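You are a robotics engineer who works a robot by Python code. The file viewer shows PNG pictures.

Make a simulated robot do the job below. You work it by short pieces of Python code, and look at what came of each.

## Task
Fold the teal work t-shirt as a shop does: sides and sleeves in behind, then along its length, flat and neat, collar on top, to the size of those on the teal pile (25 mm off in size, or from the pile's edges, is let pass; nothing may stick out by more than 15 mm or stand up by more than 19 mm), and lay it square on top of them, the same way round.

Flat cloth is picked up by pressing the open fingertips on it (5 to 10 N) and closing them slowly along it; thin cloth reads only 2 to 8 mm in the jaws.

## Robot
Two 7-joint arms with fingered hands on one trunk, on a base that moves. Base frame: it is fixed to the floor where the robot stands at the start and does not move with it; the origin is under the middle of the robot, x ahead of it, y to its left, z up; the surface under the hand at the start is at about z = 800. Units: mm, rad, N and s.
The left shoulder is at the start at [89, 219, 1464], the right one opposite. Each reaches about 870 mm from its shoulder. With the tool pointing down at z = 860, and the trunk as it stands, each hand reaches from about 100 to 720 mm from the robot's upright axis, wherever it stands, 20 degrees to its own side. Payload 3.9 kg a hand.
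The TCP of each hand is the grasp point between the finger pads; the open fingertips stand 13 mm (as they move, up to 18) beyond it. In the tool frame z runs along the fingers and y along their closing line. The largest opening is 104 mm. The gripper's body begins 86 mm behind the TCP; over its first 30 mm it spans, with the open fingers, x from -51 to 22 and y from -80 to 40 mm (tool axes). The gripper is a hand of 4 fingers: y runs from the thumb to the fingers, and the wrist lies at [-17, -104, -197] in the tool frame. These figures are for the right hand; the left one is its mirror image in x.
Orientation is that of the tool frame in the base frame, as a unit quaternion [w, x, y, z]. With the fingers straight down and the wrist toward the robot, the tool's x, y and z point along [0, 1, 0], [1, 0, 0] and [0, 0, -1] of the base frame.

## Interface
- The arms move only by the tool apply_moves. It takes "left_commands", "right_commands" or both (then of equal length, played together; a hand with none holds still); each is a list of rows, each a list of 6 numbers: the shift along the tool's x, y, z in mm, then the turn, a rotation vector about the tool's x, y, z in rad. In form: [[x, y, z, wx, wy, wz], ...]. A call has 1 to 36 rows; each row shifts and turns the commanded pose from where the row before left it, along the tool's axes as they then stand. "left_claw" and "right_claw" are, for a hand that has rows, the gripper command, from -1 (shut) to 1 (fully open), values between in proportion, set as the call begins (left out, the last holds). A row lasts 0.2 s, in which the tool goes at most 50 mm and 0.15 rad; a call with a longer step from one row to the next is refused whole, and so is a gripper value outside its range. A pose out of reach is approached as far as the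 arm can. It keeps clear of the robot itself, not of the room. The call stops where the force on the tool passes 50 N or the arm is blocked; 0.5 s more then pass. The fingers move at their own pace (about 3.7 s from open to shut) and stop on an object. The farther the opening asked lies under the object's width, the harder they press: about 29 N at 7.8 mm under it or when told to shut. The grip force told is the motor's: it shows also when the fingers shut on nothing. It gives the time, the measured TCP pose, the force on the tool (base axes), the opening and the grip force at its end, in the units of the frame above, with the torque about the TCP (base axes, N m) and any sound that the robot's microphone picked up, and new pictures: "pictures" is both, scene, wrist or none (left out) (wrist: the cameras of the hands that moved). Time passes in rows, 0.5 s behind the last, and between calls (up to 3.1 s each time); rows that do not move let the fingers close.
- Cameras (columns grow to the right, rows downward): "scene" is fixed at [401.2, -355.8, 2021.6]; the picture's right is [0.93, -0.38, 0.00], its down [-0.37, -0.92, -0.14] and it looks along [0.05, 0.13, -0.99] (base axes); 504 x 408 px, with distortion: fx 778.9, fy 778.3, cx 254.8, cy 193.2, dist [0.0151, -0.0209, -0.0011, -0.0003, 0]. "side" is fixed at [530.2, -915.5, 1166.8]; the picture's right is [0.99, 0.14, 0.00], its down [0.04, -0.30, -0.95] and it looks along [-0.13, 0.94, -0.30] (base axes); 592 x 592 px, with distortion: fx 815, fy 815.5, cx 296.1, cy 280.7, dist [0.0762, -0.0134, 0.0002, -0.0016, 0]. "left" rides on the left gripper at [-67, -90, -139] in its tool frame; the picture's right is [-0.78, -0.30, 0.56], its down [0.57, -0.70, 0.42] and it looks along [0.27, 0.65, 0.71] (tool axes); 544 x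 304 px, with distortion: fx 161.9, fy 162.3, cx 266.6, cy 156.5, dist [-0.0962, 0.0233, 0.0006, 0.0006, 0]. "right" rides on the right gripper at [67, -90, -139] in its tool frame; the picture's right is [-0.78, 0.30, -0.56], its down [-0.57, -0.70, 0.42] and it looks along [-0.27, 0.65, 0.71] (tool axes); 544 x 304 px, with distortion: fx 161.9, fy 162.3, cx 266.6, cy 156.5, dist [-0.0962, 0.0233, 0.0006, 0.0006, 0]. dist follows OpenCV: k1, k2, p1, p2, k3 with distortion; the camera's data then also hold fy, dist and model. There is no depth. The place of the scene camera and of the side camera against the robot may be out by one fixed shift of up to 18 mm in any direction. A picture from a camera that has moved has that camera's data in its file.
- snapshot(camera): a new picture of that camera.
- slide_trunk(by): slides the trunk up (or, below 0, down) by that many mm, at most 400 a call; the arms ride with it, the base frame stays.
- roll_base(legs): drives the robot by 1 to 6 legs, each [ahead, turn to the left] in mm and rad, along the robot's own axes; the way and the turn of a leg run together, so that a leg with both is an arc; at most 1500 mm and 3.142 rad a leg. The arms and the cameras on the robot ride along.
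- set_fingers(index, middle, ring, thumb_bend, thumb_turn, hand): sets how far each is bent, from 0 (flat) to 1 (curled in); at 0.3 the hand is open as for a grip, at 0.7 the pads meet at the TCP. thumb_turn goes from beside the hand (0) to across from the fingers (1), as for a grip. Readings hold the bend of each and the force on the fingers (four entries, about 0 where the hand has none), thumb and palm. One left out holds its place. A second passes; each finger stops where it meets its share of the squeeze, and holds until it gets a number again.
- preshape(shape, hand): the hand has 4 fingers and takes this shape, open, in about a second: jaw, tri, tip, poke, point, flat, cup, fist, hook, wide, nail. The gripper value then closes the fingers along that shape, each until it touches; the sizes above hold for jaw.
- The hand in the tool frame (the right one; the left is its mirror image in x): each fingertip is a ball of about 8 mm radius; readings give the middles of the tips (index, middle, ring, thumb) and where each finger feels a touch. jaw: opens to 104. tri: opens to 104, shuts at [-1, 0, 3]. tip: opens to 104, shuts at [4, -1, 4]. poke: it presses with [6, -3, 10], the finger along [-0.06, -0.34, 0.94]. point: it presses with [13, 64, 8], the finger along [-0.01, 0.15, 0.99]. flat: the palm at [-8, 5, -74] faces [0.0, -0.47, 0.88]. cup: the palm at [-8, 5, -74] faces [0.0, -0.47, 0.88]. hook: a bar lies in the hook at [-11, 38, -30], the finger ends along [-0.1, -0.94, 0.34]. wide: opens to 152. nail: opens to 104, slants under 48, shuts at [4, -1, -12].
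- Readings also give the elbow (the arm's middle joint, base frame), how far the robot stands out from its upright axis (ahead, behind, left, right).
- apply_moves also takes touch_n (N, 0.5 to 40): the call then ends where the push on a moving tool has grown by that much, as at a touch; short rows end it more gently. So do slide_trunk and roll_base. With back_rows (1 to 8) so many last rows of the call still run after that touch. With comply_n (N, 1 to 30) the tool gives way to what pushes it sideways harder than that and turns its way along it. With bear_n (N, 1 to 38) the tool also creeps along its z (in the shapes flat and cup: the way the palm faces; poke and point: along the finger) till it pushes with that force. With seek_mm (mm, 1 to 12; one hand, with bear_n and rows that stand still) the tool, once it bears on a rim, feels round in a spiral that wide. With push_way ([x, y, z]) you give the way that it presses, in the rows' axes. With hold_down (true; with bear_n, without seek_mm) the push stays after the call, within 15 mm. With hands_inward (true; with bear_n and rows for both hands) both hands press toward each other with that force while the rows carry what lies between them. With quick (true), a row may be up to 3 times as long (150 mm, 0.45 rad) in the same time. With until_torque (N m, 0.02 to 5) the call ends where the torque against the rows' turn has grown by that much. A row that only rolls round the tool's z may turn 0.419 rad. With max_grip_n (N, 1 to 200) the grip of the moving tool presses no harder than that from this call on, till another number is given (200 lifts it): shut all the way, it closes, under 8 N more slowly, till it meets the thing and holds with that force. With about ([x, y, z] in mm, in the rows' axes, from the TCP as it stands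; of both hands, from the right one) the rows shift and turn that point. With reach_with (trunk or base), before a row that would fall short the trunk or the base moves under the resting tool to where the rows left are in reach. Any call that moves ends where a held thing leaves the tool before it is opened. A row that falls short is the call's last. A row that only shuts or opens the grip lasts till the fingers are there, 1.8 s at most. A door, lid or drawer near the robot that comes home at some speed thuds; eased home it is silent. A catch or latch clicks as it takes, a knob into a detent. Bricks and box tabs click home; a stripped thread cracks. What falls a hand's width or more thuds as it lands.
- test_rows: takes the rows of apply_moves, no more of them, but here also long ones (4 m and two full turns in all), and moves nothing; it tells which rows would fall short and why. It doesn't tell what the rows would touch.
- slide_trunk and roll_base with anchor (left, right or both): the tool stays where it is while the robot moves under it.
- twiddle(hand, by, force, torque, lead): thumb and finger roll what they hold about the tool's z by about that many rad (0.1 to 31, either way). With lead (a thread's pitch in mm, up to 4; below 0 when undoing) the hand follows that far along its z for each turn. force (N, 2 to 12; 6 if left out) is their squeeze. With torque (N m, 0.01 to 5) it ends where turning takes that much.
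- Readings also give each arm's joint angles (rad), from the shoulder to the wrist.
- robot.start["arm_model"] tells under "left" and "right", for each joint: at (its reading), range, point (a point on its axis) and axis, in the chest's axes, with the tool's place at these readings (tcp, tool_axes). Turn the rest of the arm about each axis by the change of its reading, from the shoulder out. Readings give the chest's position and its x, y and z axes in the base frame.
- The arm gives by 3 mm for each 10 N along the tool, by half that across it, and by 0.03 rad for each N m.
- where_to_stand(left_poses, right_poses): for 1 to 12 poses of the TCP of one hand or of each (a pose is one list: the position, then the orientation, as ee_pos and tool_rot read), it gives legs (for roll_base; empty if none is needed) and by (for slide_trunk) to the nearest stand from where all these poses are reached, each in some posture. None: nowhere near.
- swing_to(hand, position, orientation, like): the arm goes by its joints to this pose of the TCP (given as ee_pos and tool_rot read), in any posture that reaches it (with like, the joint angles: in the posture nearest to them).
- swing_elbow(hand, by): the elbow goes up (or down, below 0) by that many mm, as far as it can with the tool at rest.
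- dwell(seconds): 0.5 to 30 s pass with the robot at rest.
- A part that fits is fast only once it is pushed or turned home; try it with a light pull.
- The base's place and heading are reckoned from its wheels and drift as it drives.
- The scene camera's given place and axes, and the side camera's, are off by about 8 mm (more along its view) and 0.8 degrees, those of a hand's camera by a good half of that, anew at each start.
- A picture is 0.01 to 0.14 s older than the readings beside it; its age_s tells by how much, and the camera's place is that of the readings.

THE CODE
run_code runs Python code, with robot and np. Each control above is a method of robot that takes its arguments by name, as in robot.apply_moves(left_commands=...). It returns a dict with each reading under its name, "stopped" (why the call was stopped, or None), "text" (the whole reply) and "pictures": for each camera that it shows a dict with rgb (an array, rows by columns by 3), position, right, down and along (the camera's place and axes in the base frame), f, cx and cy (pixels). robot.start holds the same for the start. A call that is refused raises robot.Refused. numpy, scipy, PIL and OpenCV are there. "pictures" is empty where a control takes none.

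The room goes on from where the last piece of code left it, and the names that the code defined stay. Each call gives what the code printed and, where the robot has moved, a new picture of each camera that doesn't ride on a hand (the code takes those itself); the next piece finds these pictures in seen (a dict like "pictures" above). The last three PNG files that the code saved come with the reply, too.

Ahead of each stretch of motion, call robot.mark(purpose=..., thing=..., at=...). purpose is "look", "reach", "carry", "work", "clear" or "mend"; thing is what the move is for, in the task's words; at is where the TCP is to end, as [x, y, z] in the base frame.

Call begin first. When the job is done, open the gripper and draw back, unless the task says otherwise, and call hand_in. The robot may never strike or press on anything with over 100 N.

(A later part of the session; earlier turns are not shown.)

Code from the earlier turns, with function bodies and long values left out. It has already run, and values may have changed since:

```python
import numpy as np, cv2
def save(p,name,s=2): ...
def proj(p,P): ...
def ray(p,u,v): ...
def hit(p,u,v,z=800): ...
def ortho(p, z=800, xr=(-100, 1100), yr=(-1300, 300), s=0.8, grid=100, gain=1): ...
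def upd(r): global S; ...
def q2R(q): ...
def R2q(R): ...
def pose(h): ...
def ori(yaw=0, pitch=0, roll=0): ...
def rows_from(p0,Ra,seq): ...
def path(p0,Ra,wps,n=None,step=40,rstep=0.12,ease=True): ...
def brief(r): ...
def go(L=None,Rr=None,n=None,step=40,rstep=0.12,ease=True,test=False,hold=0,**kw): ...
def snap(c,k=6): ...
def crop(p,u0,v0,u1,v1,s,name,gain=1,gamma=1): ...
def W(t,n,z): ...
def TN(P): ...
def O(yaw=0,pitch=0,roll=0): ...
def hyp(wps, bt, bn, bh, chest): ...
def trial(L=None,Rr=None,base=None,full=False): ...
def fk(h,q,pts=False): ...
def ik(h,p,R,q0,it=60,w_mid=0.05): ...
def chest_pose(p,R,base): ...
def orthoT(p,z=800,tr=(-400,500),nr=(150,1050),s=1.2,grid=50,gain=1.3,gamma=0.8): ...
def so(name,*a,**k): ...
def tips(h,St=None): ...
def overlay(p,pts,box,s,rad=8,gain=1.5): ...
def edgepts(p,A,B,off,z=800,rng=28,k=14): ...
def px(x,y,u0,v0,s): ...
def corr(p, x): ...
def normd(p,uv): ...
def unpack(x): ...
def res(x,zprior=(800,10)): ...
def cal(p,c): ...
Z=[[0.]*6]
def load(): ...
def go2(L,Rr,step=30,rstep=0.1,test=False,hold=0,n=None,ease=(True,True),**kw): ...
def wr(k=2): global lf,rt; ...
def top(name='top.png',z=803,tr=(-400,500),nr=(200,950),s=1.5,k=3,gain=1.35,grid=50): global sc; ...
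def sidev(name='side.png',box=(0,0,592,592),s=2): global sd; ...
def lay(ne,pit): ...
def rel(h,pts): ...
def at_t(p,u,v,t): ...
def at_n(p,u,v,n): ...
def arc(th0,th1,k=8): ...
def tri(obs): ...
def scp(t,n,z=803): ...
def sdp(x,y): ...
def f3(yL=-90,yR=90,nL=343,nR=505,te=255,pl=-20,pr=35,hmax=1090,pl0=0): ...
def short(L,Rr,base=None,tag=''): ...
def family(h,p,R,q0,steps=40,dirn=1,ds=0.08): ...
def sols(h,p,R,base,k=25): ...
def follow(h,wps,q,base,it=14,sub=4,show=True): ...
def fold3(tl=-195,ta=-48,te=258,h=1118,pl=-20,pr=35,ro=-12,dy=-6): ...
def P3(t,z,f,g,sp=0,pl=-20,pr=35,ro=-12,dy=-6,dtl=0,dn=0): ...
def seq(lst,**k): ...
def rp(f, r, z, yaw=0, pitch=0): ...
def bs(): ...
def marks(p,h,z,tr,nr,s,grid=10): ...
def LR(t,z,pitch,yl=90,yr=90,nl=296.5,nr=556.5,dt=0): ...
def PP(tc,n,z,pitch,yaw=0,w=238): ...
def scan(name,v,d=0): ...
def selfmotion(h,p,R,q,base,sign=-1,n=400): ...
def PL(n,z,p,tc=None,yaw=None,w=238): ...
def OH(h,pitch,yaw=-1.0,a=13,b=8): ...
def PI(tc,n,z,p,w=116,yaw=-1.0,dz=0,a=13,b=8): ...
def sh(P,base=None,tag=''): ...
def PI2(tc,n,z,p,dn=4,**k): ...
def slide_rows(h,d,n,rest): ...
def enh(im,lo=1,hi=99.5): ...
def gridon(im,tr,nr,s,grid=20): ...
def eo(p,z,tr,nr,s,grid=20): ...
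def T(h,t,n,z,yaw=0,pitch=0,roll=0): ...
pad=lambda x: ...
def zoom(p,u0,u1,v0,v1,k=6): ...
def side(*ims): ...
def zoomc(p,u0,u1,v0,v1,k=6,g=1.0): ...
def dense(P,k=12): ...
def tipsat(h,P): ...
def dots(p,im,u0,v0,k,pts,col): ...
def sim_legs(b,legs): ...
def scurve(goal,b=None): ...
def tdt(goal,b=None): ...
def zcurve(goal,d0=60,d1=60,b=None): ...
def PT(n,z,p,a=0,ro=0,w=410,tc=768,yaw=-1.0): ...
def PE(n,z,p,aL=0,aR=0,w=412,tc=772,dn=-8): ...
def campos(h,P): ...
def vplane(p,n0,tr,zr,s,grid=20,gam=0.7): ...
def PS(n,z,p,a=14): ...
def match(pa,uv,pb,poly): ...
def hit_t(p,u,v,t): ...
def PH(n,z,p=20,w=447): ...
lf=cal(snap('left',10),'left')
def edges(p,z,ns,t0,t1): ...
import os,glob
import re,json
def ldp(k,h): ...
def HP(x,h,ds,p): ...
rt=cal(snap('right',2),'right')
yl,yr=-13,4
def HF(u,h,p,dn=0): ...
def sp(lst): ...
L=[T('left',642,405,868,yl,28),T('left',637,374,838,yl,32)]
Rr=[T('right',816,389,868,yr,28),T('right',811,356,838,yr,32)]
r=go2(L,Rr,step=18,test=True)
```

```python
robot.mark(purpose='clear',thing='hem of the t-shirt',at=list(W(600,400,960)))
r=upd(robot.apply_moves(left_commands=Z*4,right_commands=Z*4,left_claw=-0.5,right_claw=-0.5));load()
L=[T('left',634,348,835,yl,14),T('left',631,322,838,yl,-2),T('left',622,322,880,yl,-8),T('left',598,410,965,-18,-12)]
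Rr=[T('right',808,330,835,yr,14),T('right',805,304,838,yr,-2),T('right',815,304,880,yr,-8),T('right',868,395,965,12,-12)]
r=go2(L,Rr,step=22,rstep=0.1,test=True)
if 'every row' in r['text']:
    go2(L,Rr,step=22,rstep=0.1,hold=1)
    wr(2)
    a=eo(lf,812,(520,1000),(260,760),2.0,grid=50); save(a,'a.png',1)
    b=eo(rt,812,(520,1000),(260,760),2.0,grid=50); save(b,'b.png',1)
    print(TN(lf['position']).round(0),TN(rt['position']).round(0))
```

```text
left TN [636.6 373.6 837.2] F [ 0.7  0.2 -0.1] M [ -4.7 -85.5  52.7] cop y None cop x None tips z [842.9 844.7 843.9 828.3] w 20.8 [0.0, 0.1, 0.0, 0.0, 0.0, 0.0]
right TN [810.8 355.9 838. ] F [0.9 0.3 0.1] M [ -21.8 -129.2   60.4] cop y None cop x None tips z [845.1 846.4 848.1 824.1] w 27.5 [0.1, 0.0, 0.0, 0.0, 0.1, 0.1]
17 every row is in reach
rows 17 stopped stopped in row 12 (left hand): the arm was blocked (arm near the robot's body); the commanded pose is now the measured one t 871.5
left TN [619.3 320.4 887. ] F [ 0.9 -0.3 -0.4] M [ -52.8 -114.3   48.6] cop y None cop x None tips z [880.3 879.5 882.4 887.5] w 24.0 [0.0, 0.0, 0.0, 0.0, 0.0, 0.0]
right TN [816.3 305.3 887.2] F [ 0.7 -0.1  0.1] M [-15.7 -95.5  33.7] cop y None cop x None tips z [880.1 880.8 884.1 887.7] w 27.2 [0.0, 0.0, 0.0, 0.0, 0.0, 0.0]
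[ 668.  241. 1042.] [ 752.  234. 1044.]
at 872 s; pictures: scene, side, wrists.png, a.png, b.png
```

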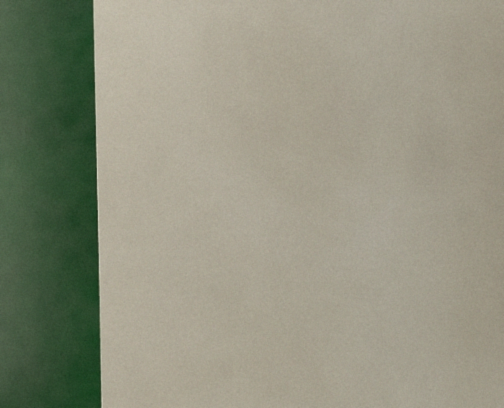

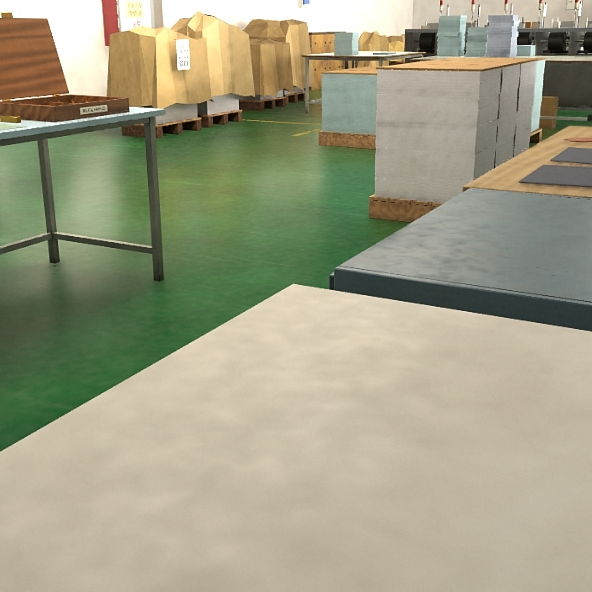

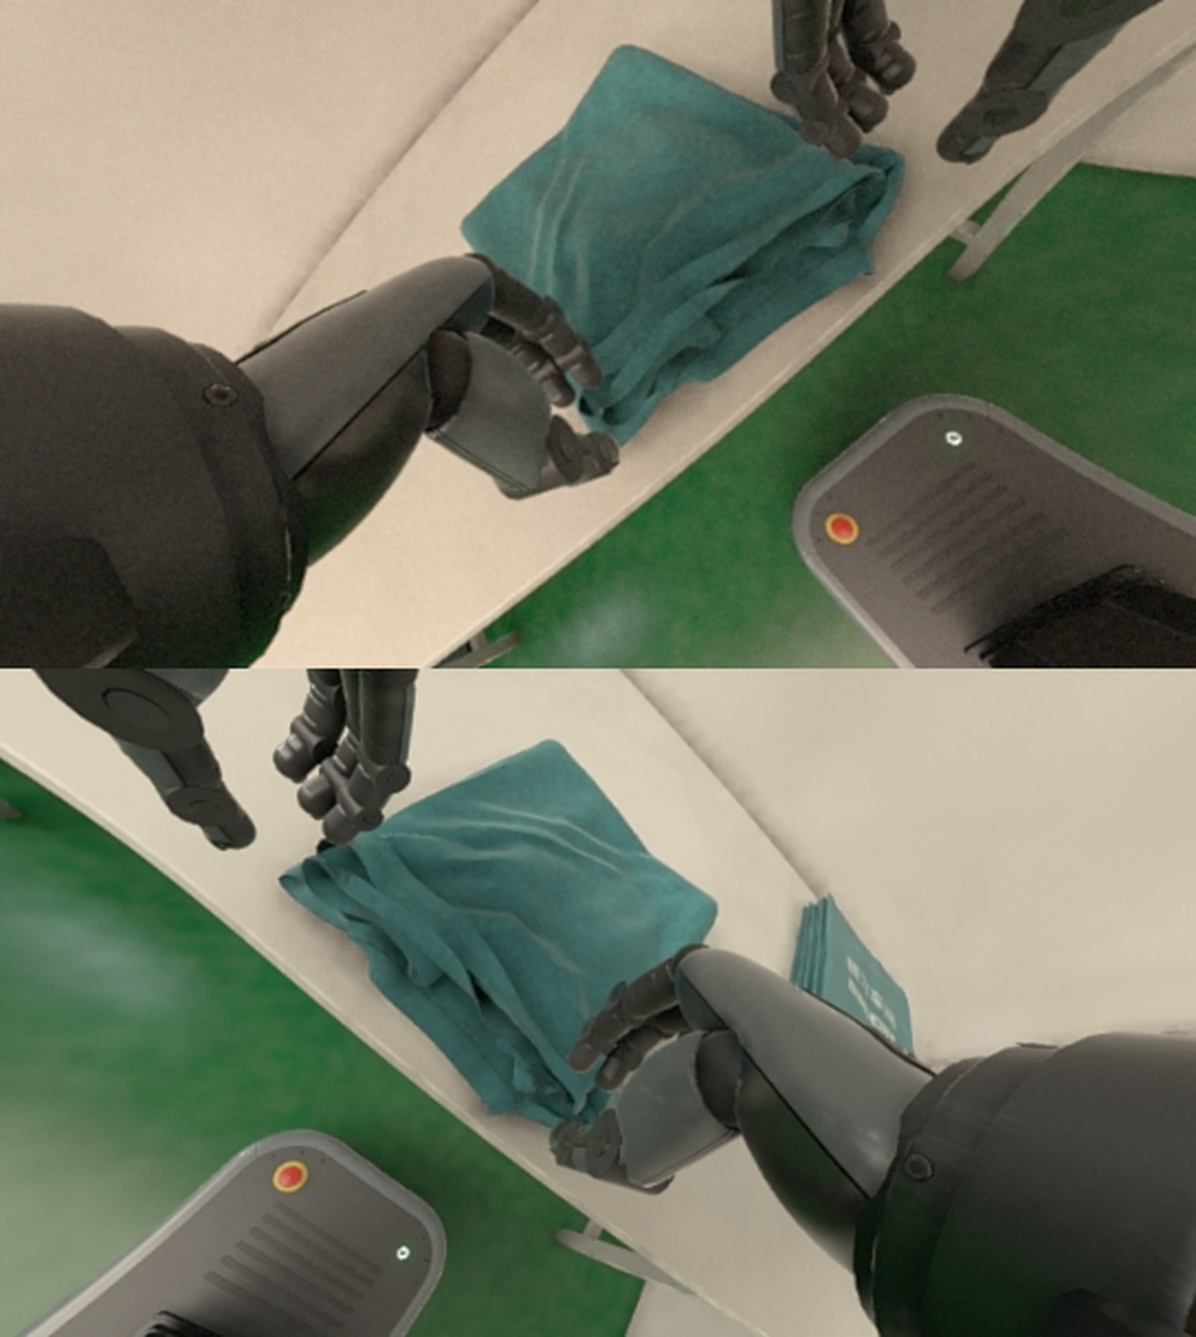

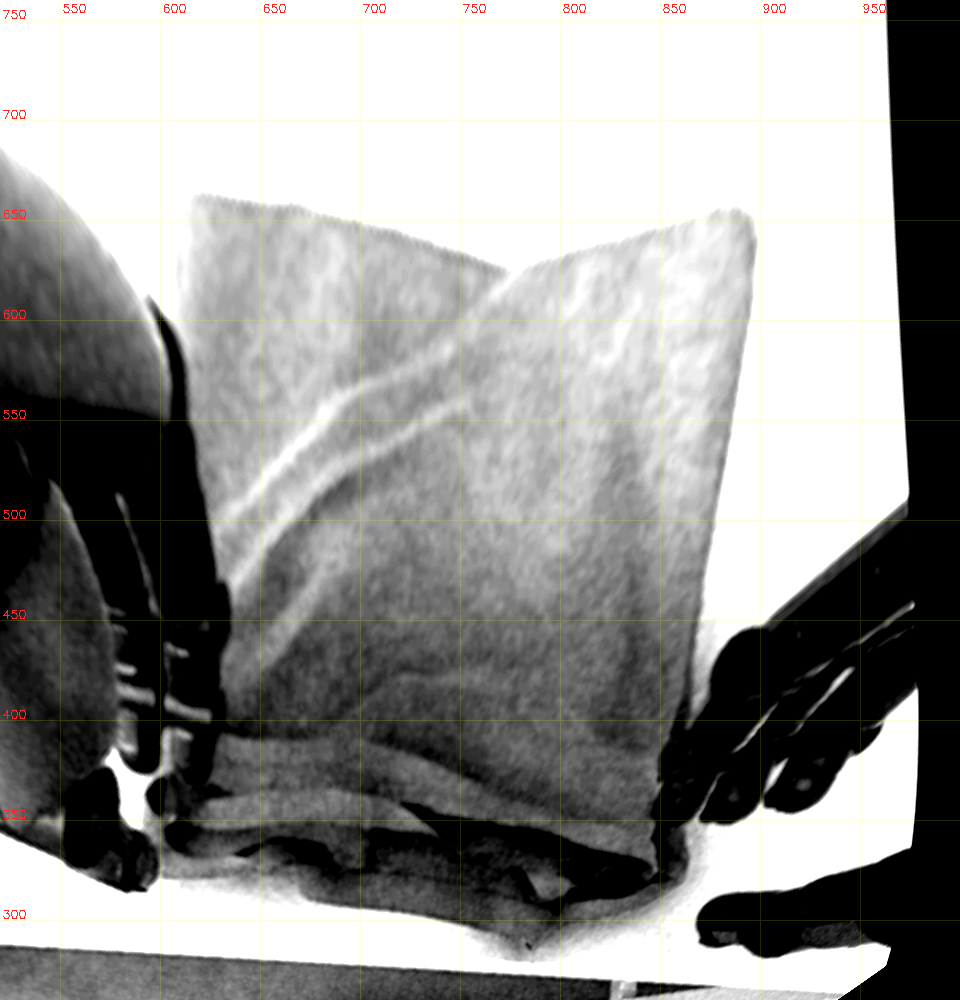

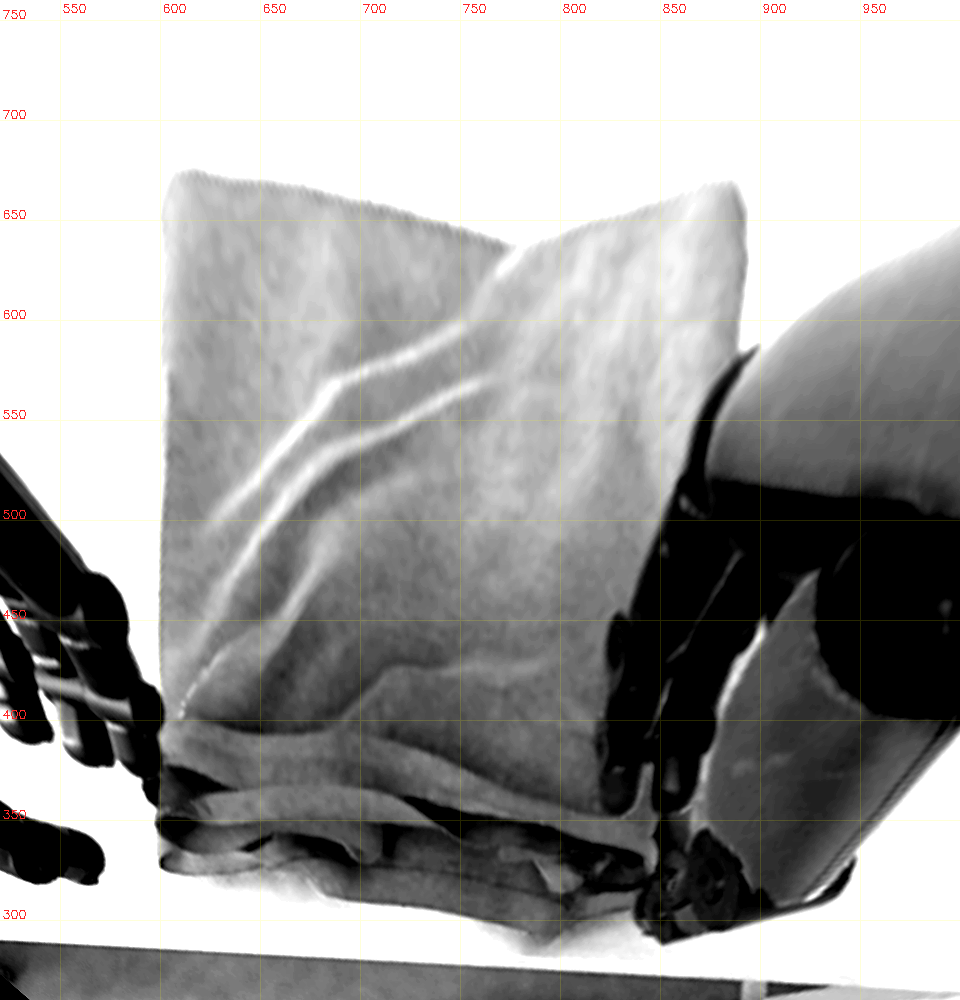

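```python
def lastpics(n=12):
    fs=[(int(re.match(r'pics/(\d+)_',f).group(1)),f) for f in glob.glob('pics/*.png') if 'left' in f or 'right' in f];fs.sort()
    for k,f in fs[-n:]:
        j=json.load(open(f.replace('.png','.json')));print(f,TN(np.array(j['position'])).round(0))
lastpics(16)
lf_hi,rt_hi=lf,rt
```

```text
pics/2269_left.png [ 718.  570. 1178.]
pics/2270_left.png [ 718.  570. 1178.]
pics/2271_right.png [ 796.  566. 1177.]
pics/2272_right.png [ 796.  566. 1177.]
pics/2277_left.png [ 682.  296. 1004.]
pics/2278_left.png [ 682.  296. 1004.]
pics/2279_right.png [ 764.  290. 1004.]
pics/2280_right.png [ 764.  290. 1004.]
pics/2284_left.png [668. 213. 910.]
pics/2285_left.png [668. 213. 910.]
pics/2286_right.png [755. 202. 908.]
pics/2287_right.png [755. 202. 908.]
pics/2292_left.png [ 669.  240. 1040.]
pics/2293_left.png [ 669.  240. 1040.]
pics/2294_right.png [ 754.  231. 1037.]
pics/2295_right.png [ 754.  231. 1037.]
at 872 s; pictures: none, as the robot has not moved
```

```python
lf_lo,rt_lo=ldp(2284,'left'),ldp(2286,'right');lf_md,rt_md=ldp(2277,'left'),ldp(2279,'right')
a=np.hstack([zoomc(lf_lo,240,360,70,170,5),zoomc(rt_lo,180,300,75,175,5)])
b=np.hstack([zoomc(lf_hi,200,320,10,120,5),zoomc(rt_hi,220,340,20,130,5)])
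c=np.hstack([zoomc(lf_md,250,370,80,180,5),zoomc(rt_md,170,290,85,185,5)])
save(np.vstack([a,c,b]),'a.png',1)
```

```text
at 872 s; pictures: a.png
```

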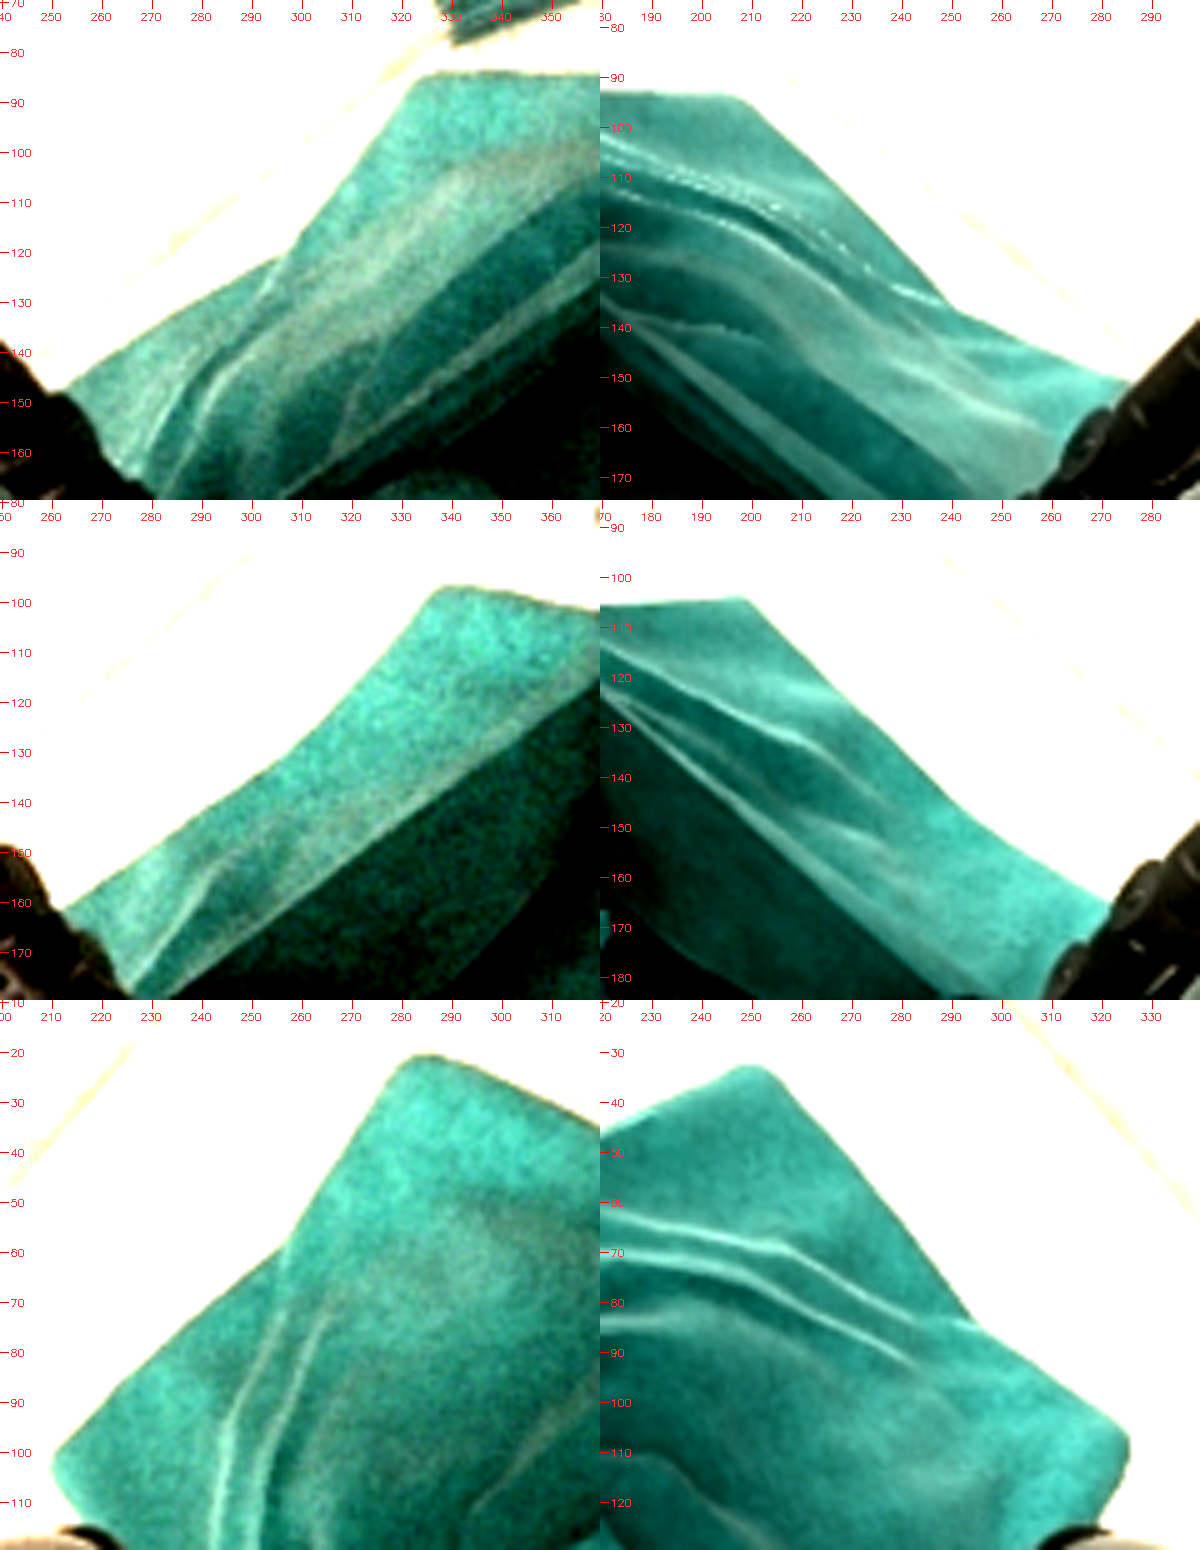

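```python
print('R corner',tri([(lf_lo,(324,85)),(lf_hi,(282,21))]), tri([(lf_lo,(324,85)),(lf_hi,(282,21)),(rt_hi,(325,106))]))
print('L corner',tri([(rt_lo,(208,94)),(rt_hi,(252,33))]), tri([(rt_lo,(208,94)),(rt_hi,(252,33)),(lf_hi,(211,100))]))
print('centre',tri([(lf_lo,(297,120)),(lf_hi,(257,58))]),tri([(rt_lo,(250,136)),(rt_hi,(295,84))]))
# table-level references: right neck tip
print('necktip',tri([(lf_lo,(1083/2.2,287/2.2)),(lf_hi,(872/2.2,273/2.2))]),tri([(rt_lo,(487/2.2,(1240-669)/2.2)),(rt_hi,(492/2.2,(1113-669)/2.2))]))
print('Lshoulder',tri([(rt_lo,(63/2.2,(873-669)/2.2)),(rt_hi,(279/2.2,(880-669)/2.2))]))
```

```text
R corner (array([861.9, 591. , 845.8]), [0.6, 0.6]) (array([865. , 598.9, 845.3]), [1.0, 1.7, 1.9])
L corner (array([622.9, 617.9, 840.6]), [0.6, 0.6]) (array([625.2, 610.6, 842.1]), [0.6, 1.1, 0.9])
centre (array([771.4, 616.4, 816.3]), [1.5, 1.5]) (array([772.1, 626.2, 818.6]), [1.8, 1.8])
necktip (array([789.4, 287.2, 803.3]), [1.2, 0.4]) (array([798. , 295.1, 795.1]), [0.2, 0.1])
Lshoulder (array([595.3, 327.9, 804.6]), [3.6, 1.1])
at 872 s; pictures: none, as the robot has not moved
```

```python
robot.mark(purpose='reach',thing='corners of the cross fold of the t-shirt',at=list(W(635,595,860)))
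L=[T('left',585,390,905,-28,-2),T('left',560,480,905,-45,6)]
Rr=[T('right',870,375,905,18,-2),T('right',930,455,905,36,6)]
r=go2(L,Rr,step=30,rstep=0.1,test=True)
if 'every row' in r['text']:
    go2(L,Rr,step=30,rstep=0.1,hold=1,left_claw=-0.1,right_claw=-0.1)
    wr(2)
    a=eo(lf,812,(520,1000),(260,760),2.0,grid=50); save(a,'a.png',1)
    b=eo(rt,812,(520,1000),(260,760),2.0,grid=50); save(b,'b.png',1)
    print(TN(lf['position']).round(0),TN(rt['position']).round(0))
```

```text
9 every row is in reach
rows 9 stopped None t 874.3
left TN [562.5 479.6 904.3] F [ 0.6 -0.5 -0.3] M [-85.9 -56.   34.5] cop y None cop x None tips z [903.6 903.1 906.8 898.3] w 46.2 [0.1, 0.1, 0.0, 0.0, 0.1, 0.1]
right TN [931.  455.  904.5] F [ 0.5  0.5 -0.2] M [ 73.2 -76.3  31.9] cop y None cop x None tips z [903.2 903.7 907.  898.2] w 45.2 [0.0, 0.1, 0.1, 0.0, 0.0, 0.0]
[ 536.  359. 1036.] [ 934.  332. 1040.]
at 874 s; pictures: scene, side, wrists.png, a.png, b.png
```

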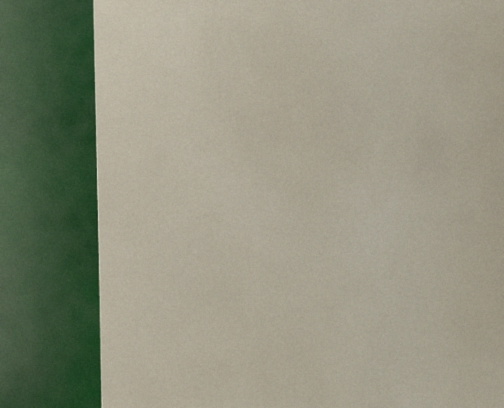

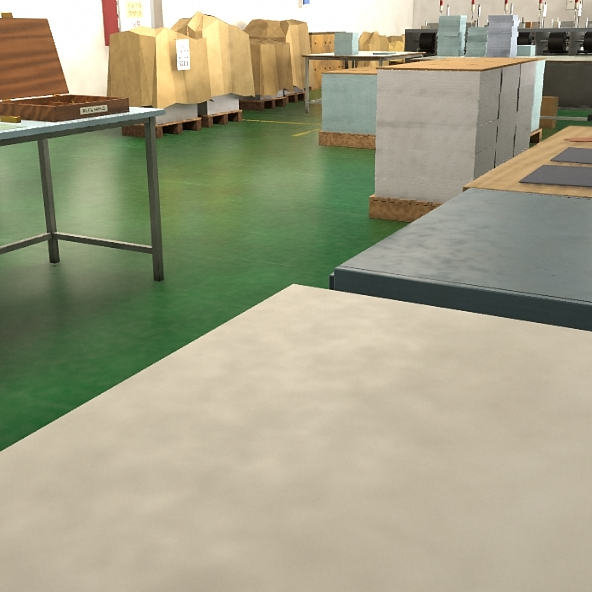

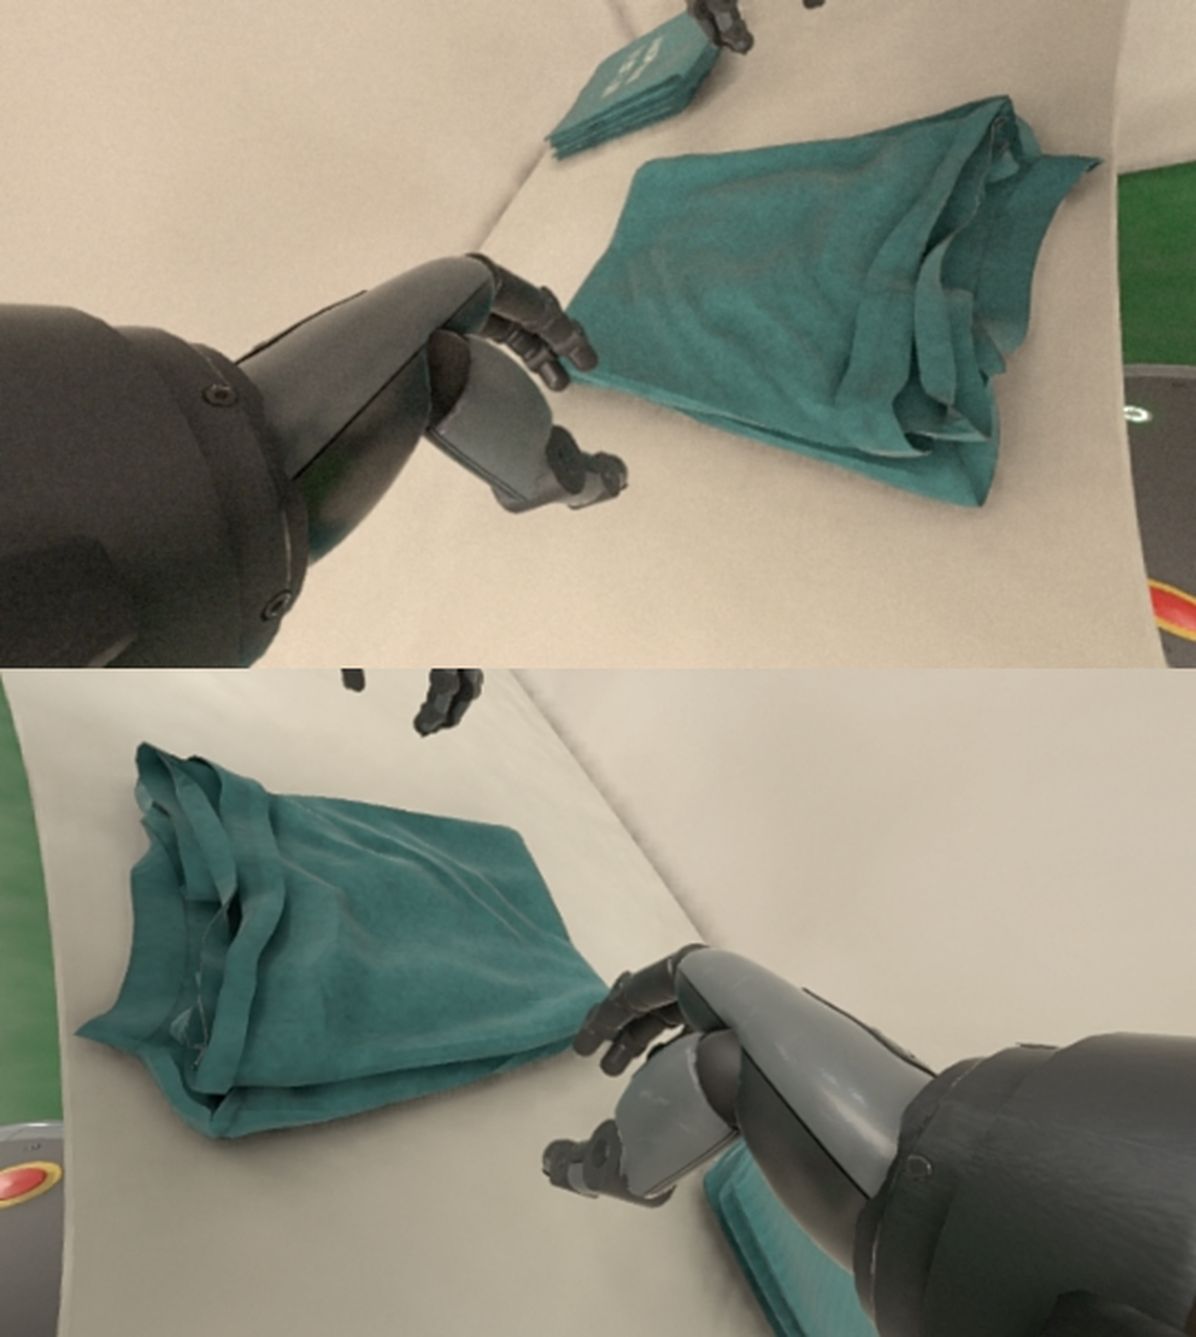

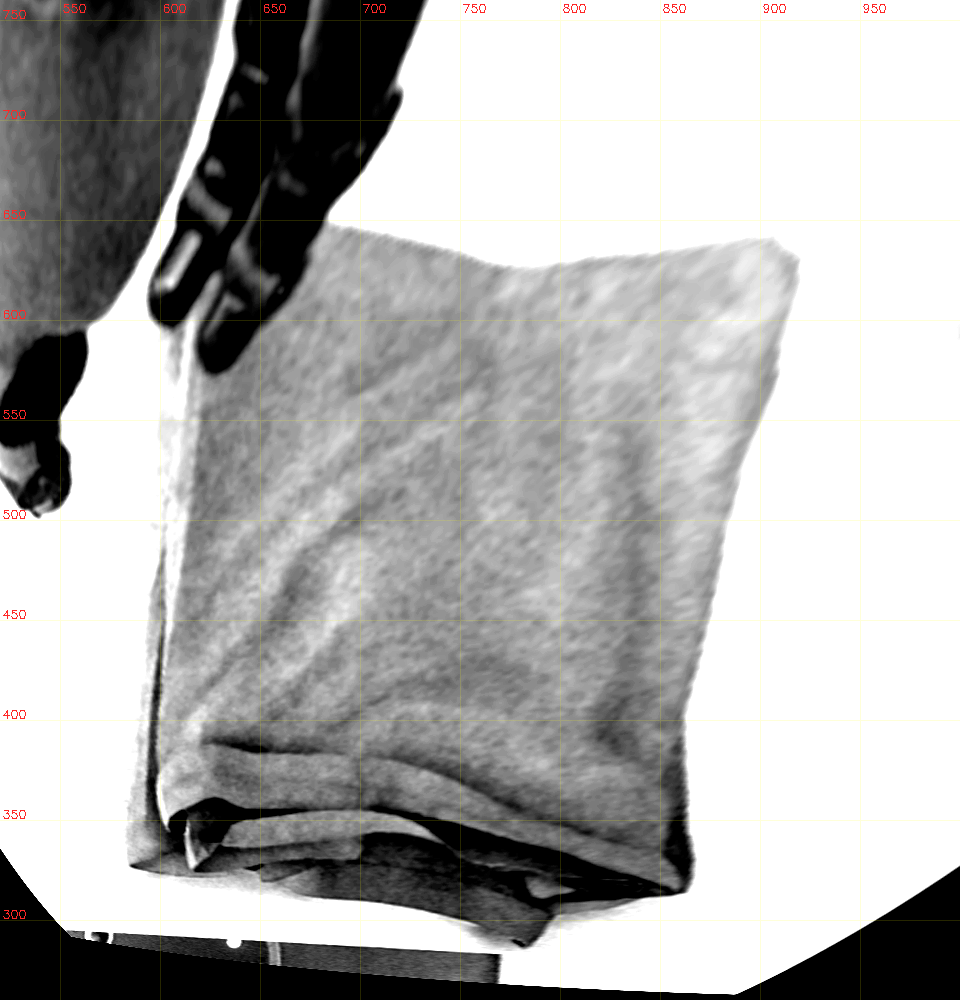

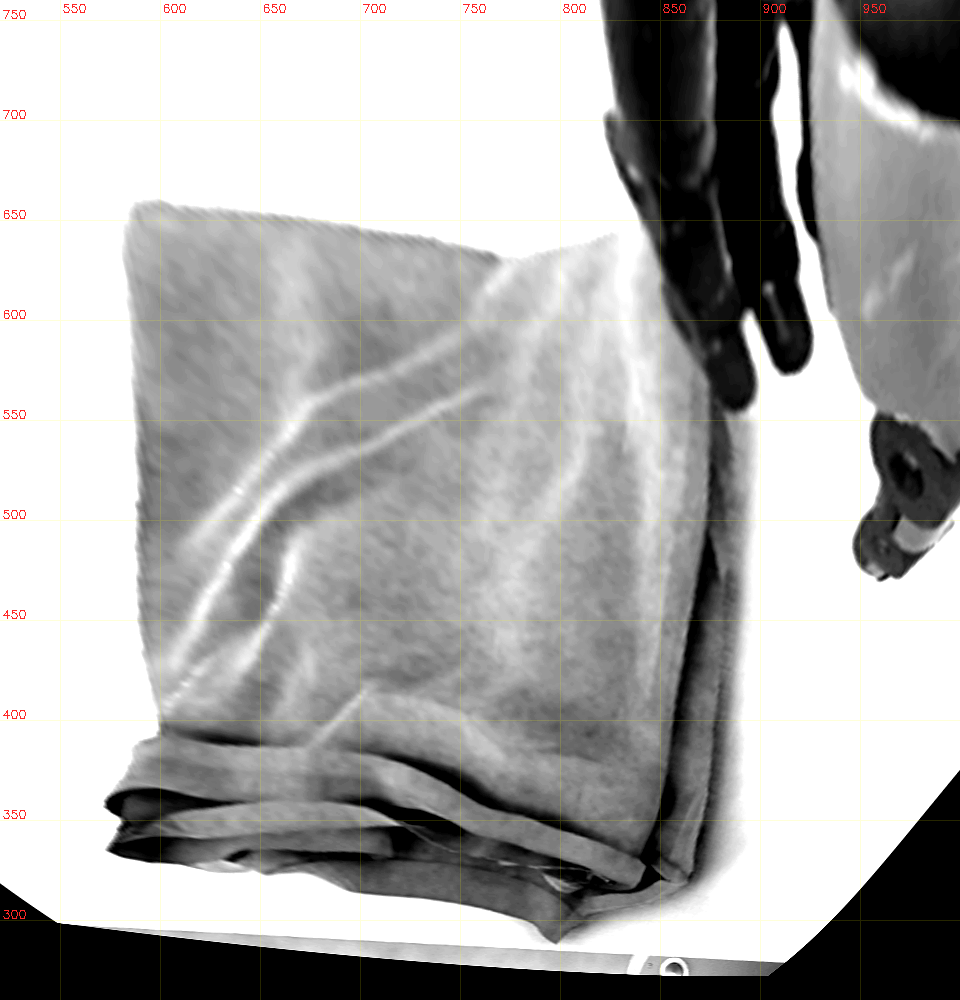

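```python
lfW=cal(snap('left',12),'left');rtW=cal(snap('right',12),'right')
from scipy import ndimage as ndi
def hp(p,z,tr,nr,s):
    im=orthoT(p,z,tr,nr,s,grid=0).astype(float)[...,1];im=np.log(im+5)
    return ndi.gaussian_filter(im,1.2*s)-ndi.gaussian_filter(im,6*s)
def sweep(pa,pb,zs,tr,nr,s=1.0,win=12,dn=0):
    C=[]
    for z in zs:
        A=hp(pa,z,tr,nr,s);B=hp(pb,z,tr,(nr[0]+dn,nr[1]+dn),s);g=lambda x:ndi.gaussian_filter(x,win*s)
        A=A/np.sqrt(ndi.gaussian_filter(A*A,4*s)+1e-5);B=B/np.sqrt(ndi.gaussian_filter(B*B,4*s)+1e-5)
        C.append(g(A*B)/np.sqrt(g(A*A)*g(B*B)))
    C=np.array(C);return np.array(zs)[C.argmax(0)],C.max(0)
tr,nr=(560,920),(270,670);zs=np.arange(786,856,1.5)
for dn in (-2,0,2,4,6):
    H,Q=sweep(lfW,rtW,zs,tr,nr,dn=dn);print(dn,Q[80:330,60:290].mean().round(3))
```

```text
-2 0.382
0 0.433
2 0.5
4 0.499
6 0.43
at 874 s; pictures: none, as the robot has not moved
```

```python
def hmap(H,Q,tr,nr,lo,hi,k=2.5,q=0.3,s=1.0):
    x=np.clip((H-lo)/(hi-lo),0,1);im=cv2.applyColorMap((x*255).astype(np.uint8),cv2.COLORMAP_TURBO)[...,::-1].copy();im[Q<q]=60
    im=cv2.resize(im,None,fx=k/s,fy=k/s,interpolation=cv2.INTER_NEAREST)
    for t in range(int(tr[0])+15,int(tr[1]),25):
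        for n in range(int(nr[0])+15,int(nr[1]),25):
            i,j=int((nr[1]-n)*s),int((t-tr[0])*s)
            if Q[i,j]>=q: cv2.putText(im,'%d'%(H[i,j]-800),(int((t-tr[0])*k)-8,int((nr[1]-n)*k)+4),0,0.45,(0,0,0),1)
    return gridon(im,tr,nr,k,50)
H,Q=sweep(lfW,rtW,zs,tr,nr,dn=3,win=9);save(hmap(H,Q,tr,nr,795,850),'a.png',1)
```

```text
at 874 s; pictures: a.png
```

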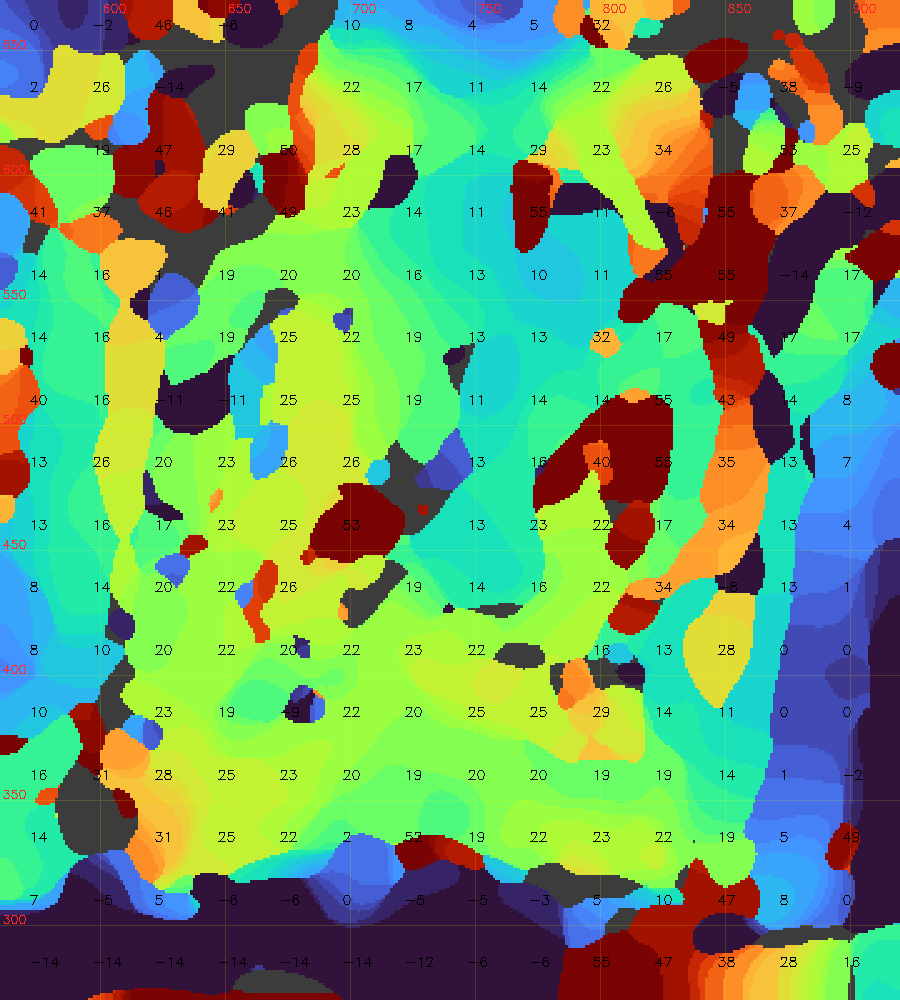

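```python
robot.mark(purpose='work',thing='corners of the cross fold of the t-shirt',at=list(W(648,582,818)))
L=[T('left',630,560,895,-14,2),T('left',646,584,862,-5,0),T('left',646,586,824,-5,0)]
Rr=[T('right',872,540,895,4,2),T('right',850,568,862,-5,0),T('right',850,570,824,-5,0)]
r=go2(L,Rr,step=24,rstep=0.12,test=True)
short([T('left',646,586,805,-5,0)],[T('right',850,570,805,-5,0)],None,'deep')
if 'every row' in r['text']:
    go2(L,Rr,step=24,rstep=0.12)
    r=upd(robot.apply_moves(left_commands=Z*8,right_commands=Z*8,bear_n=10));load()
    wr(2)
```

```text
11 every row is in reach
deep None every row is in reach
rows 11 stopped None t 877.7
left TN [645.8 586.1 824.7] F [ 0.9  0.  -2. ] M [ -67.1 -123.3   60. ] cop y 33.5 cop x -61.5 tips z [820.9 820.2 823.9 821.8] w 47.0 [0.0, 0.1, 0.1, 0.0, 0.0, 0.0]
right TN [849.5 569.8 824.6] F [ 0.7 -0.1 -1.3] M [ -5.6 -85.2  40.2] cop y 4.4 cop x -65.7 tips z [820.  820.8 823.6 821.7] w 46.8 [0.0, 0.1, 0.1, 0.0, 0.1, 0.0]
left TN [645.9 585.8 820.2] F [ 1.6  0.6 -9.6] M [-46.5 -78.1  49.3] cop y 4.8 cop x -8.1 tips z [816.7 816.8 820.7 817.1] w 46.8 [0.1, 0.0, 0.0, 0.0, 0.0, 0.1]
right TN [849.  570.1 817.6] F [ 0.3 -0.1 -9.3] M [-85.8 -93.1   8.9] cop y 9.2 cop x -10.0 tips z [813.3 813.4 816.9 814.4] w 46.8 [0.1, 0.0, 0.0, 0.1, 0.1, 0.2]
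at 880 s; pictures: scene, side, wrists.png
```

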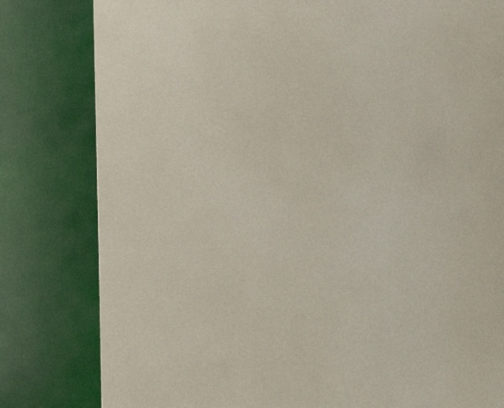

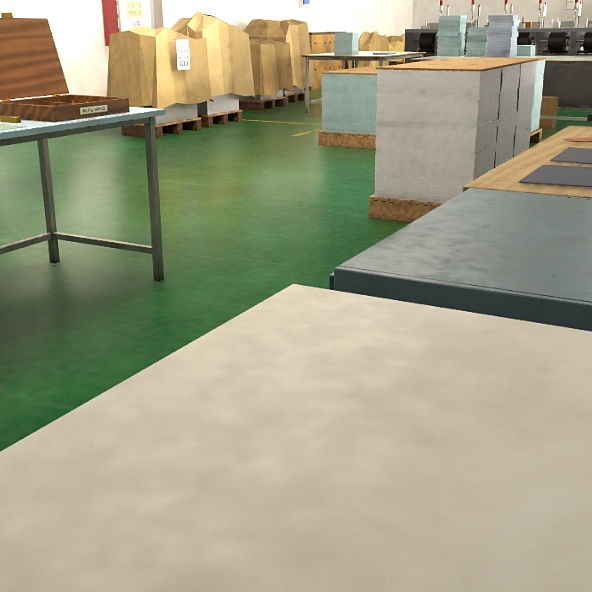

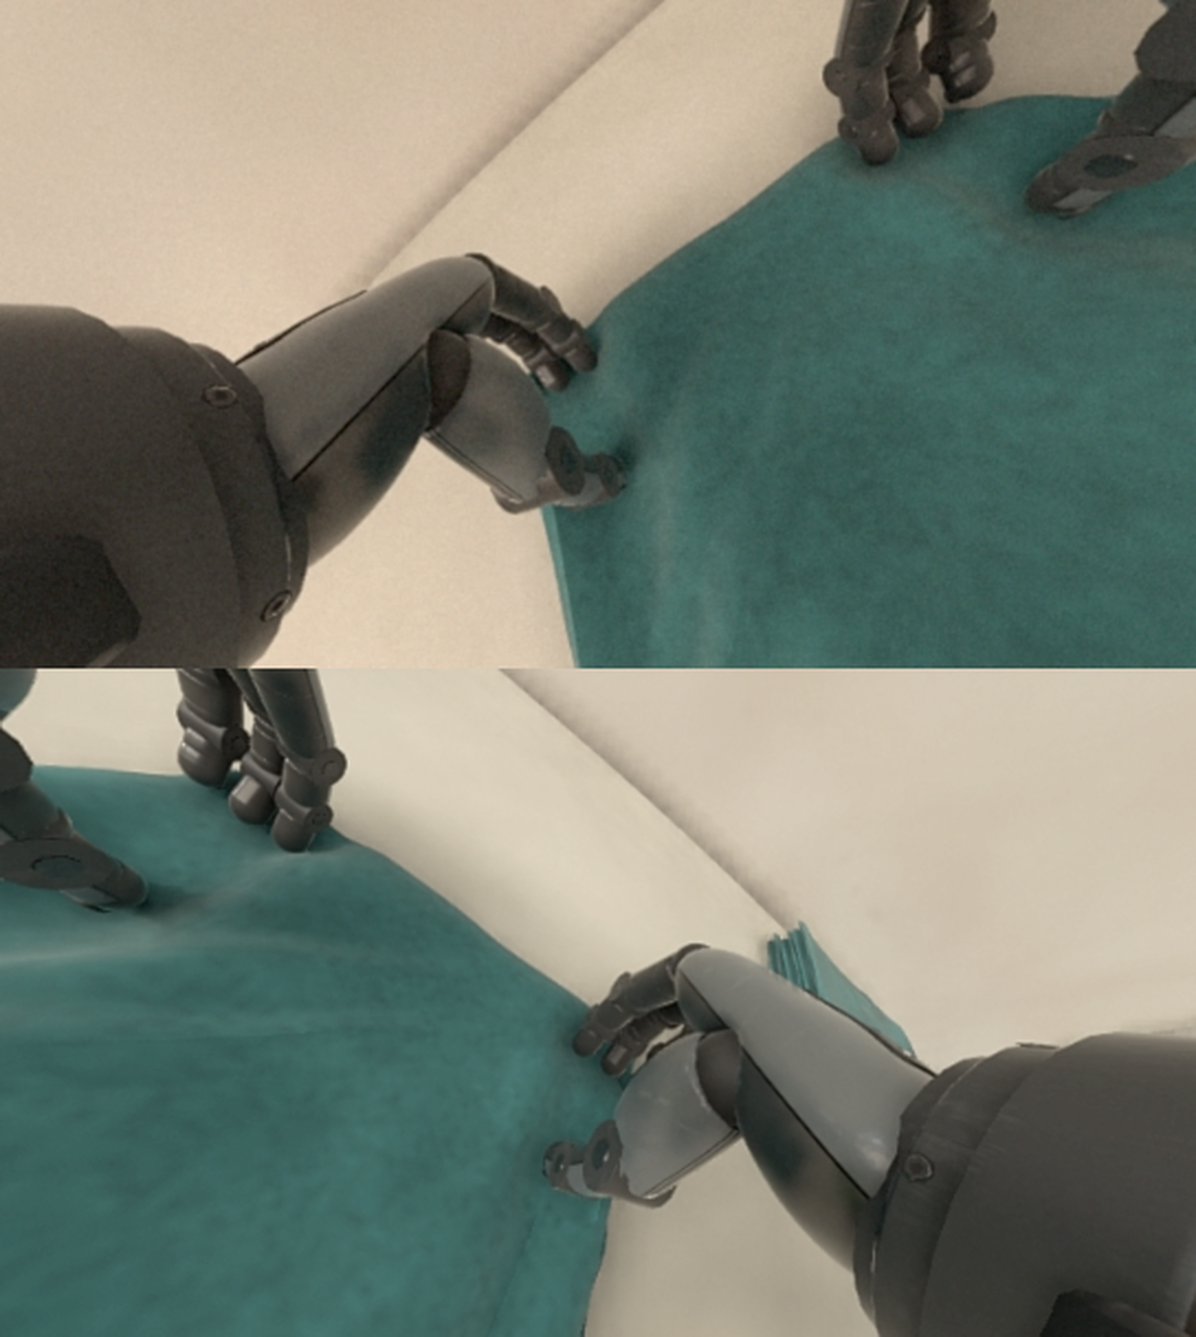

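```python
robot.mark(purpose='reach',thing='shoulder corners of the folded t-shirt',at=list(W(610,345,880)))
L=[T('left',644,584,868,-6,0),T('left',600,490,895,-22,6),T('left',572,385,888,-32,14)]
Rr=[T('right',852,568,868,-4,0),T('right',880,470,895,12,6),T('right',892,362,888,22,14)]
r=go2(L,Rr,step=30,rstep=0.12,test=True)
if 'every row' in r['text']:
    go2(L,Rr,step=30,rstep=0.12,hold=1)
    wr(10)
    print(TN(lf['position']).round(0),TN(rt['position']).round(0))
    best=max((sweep(lf,rt,zs,tr,nr,dn=dn)[1][80:330,60:290].mean(),dn) for dn in (0,2,3,4,6));print(best)
    H,Q=sweep(lf,rt,zs,tr,nr,dn=best[1],win=9);save(hmap(H,Q,tr,nr,795,850),'a.png',1)
    save(np.hstack([eo(p,815,(540,960),(260,720),1.8,grid=50) for p in (lf,rt)]),'b.png',1)
```

```text
11 every row is in reach
rows 11 stopped None t 882.7
left TN [572.5 385.6 885.1] F [ 0.7 -0.2 -0.1] M [-57.8 -85.9  51.7] cop y None cop x None tips z [888.5 888.7 890.9 875.2] w 46.8 [0.1, 0.0, 0.0, 0.1, 0.1, 0.1]
right TN [892.6 362.1 885.1] F [0.3 0.4 0.1] M [ 31.2 -34.9  22.5] cop y None cop x None tips z [888.1 888.2 891.5 875.1] w 46.8 [0.0, 0.1, 0.0, 0.0, 0.0, 0.0]
[ 565.  249. 1002.] [ 873.  226. 1007.]
(np.float64(0.5430882116479826), 3)
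at 883 s; pictures: scene, side, wrists.png, a.png, b.png
```

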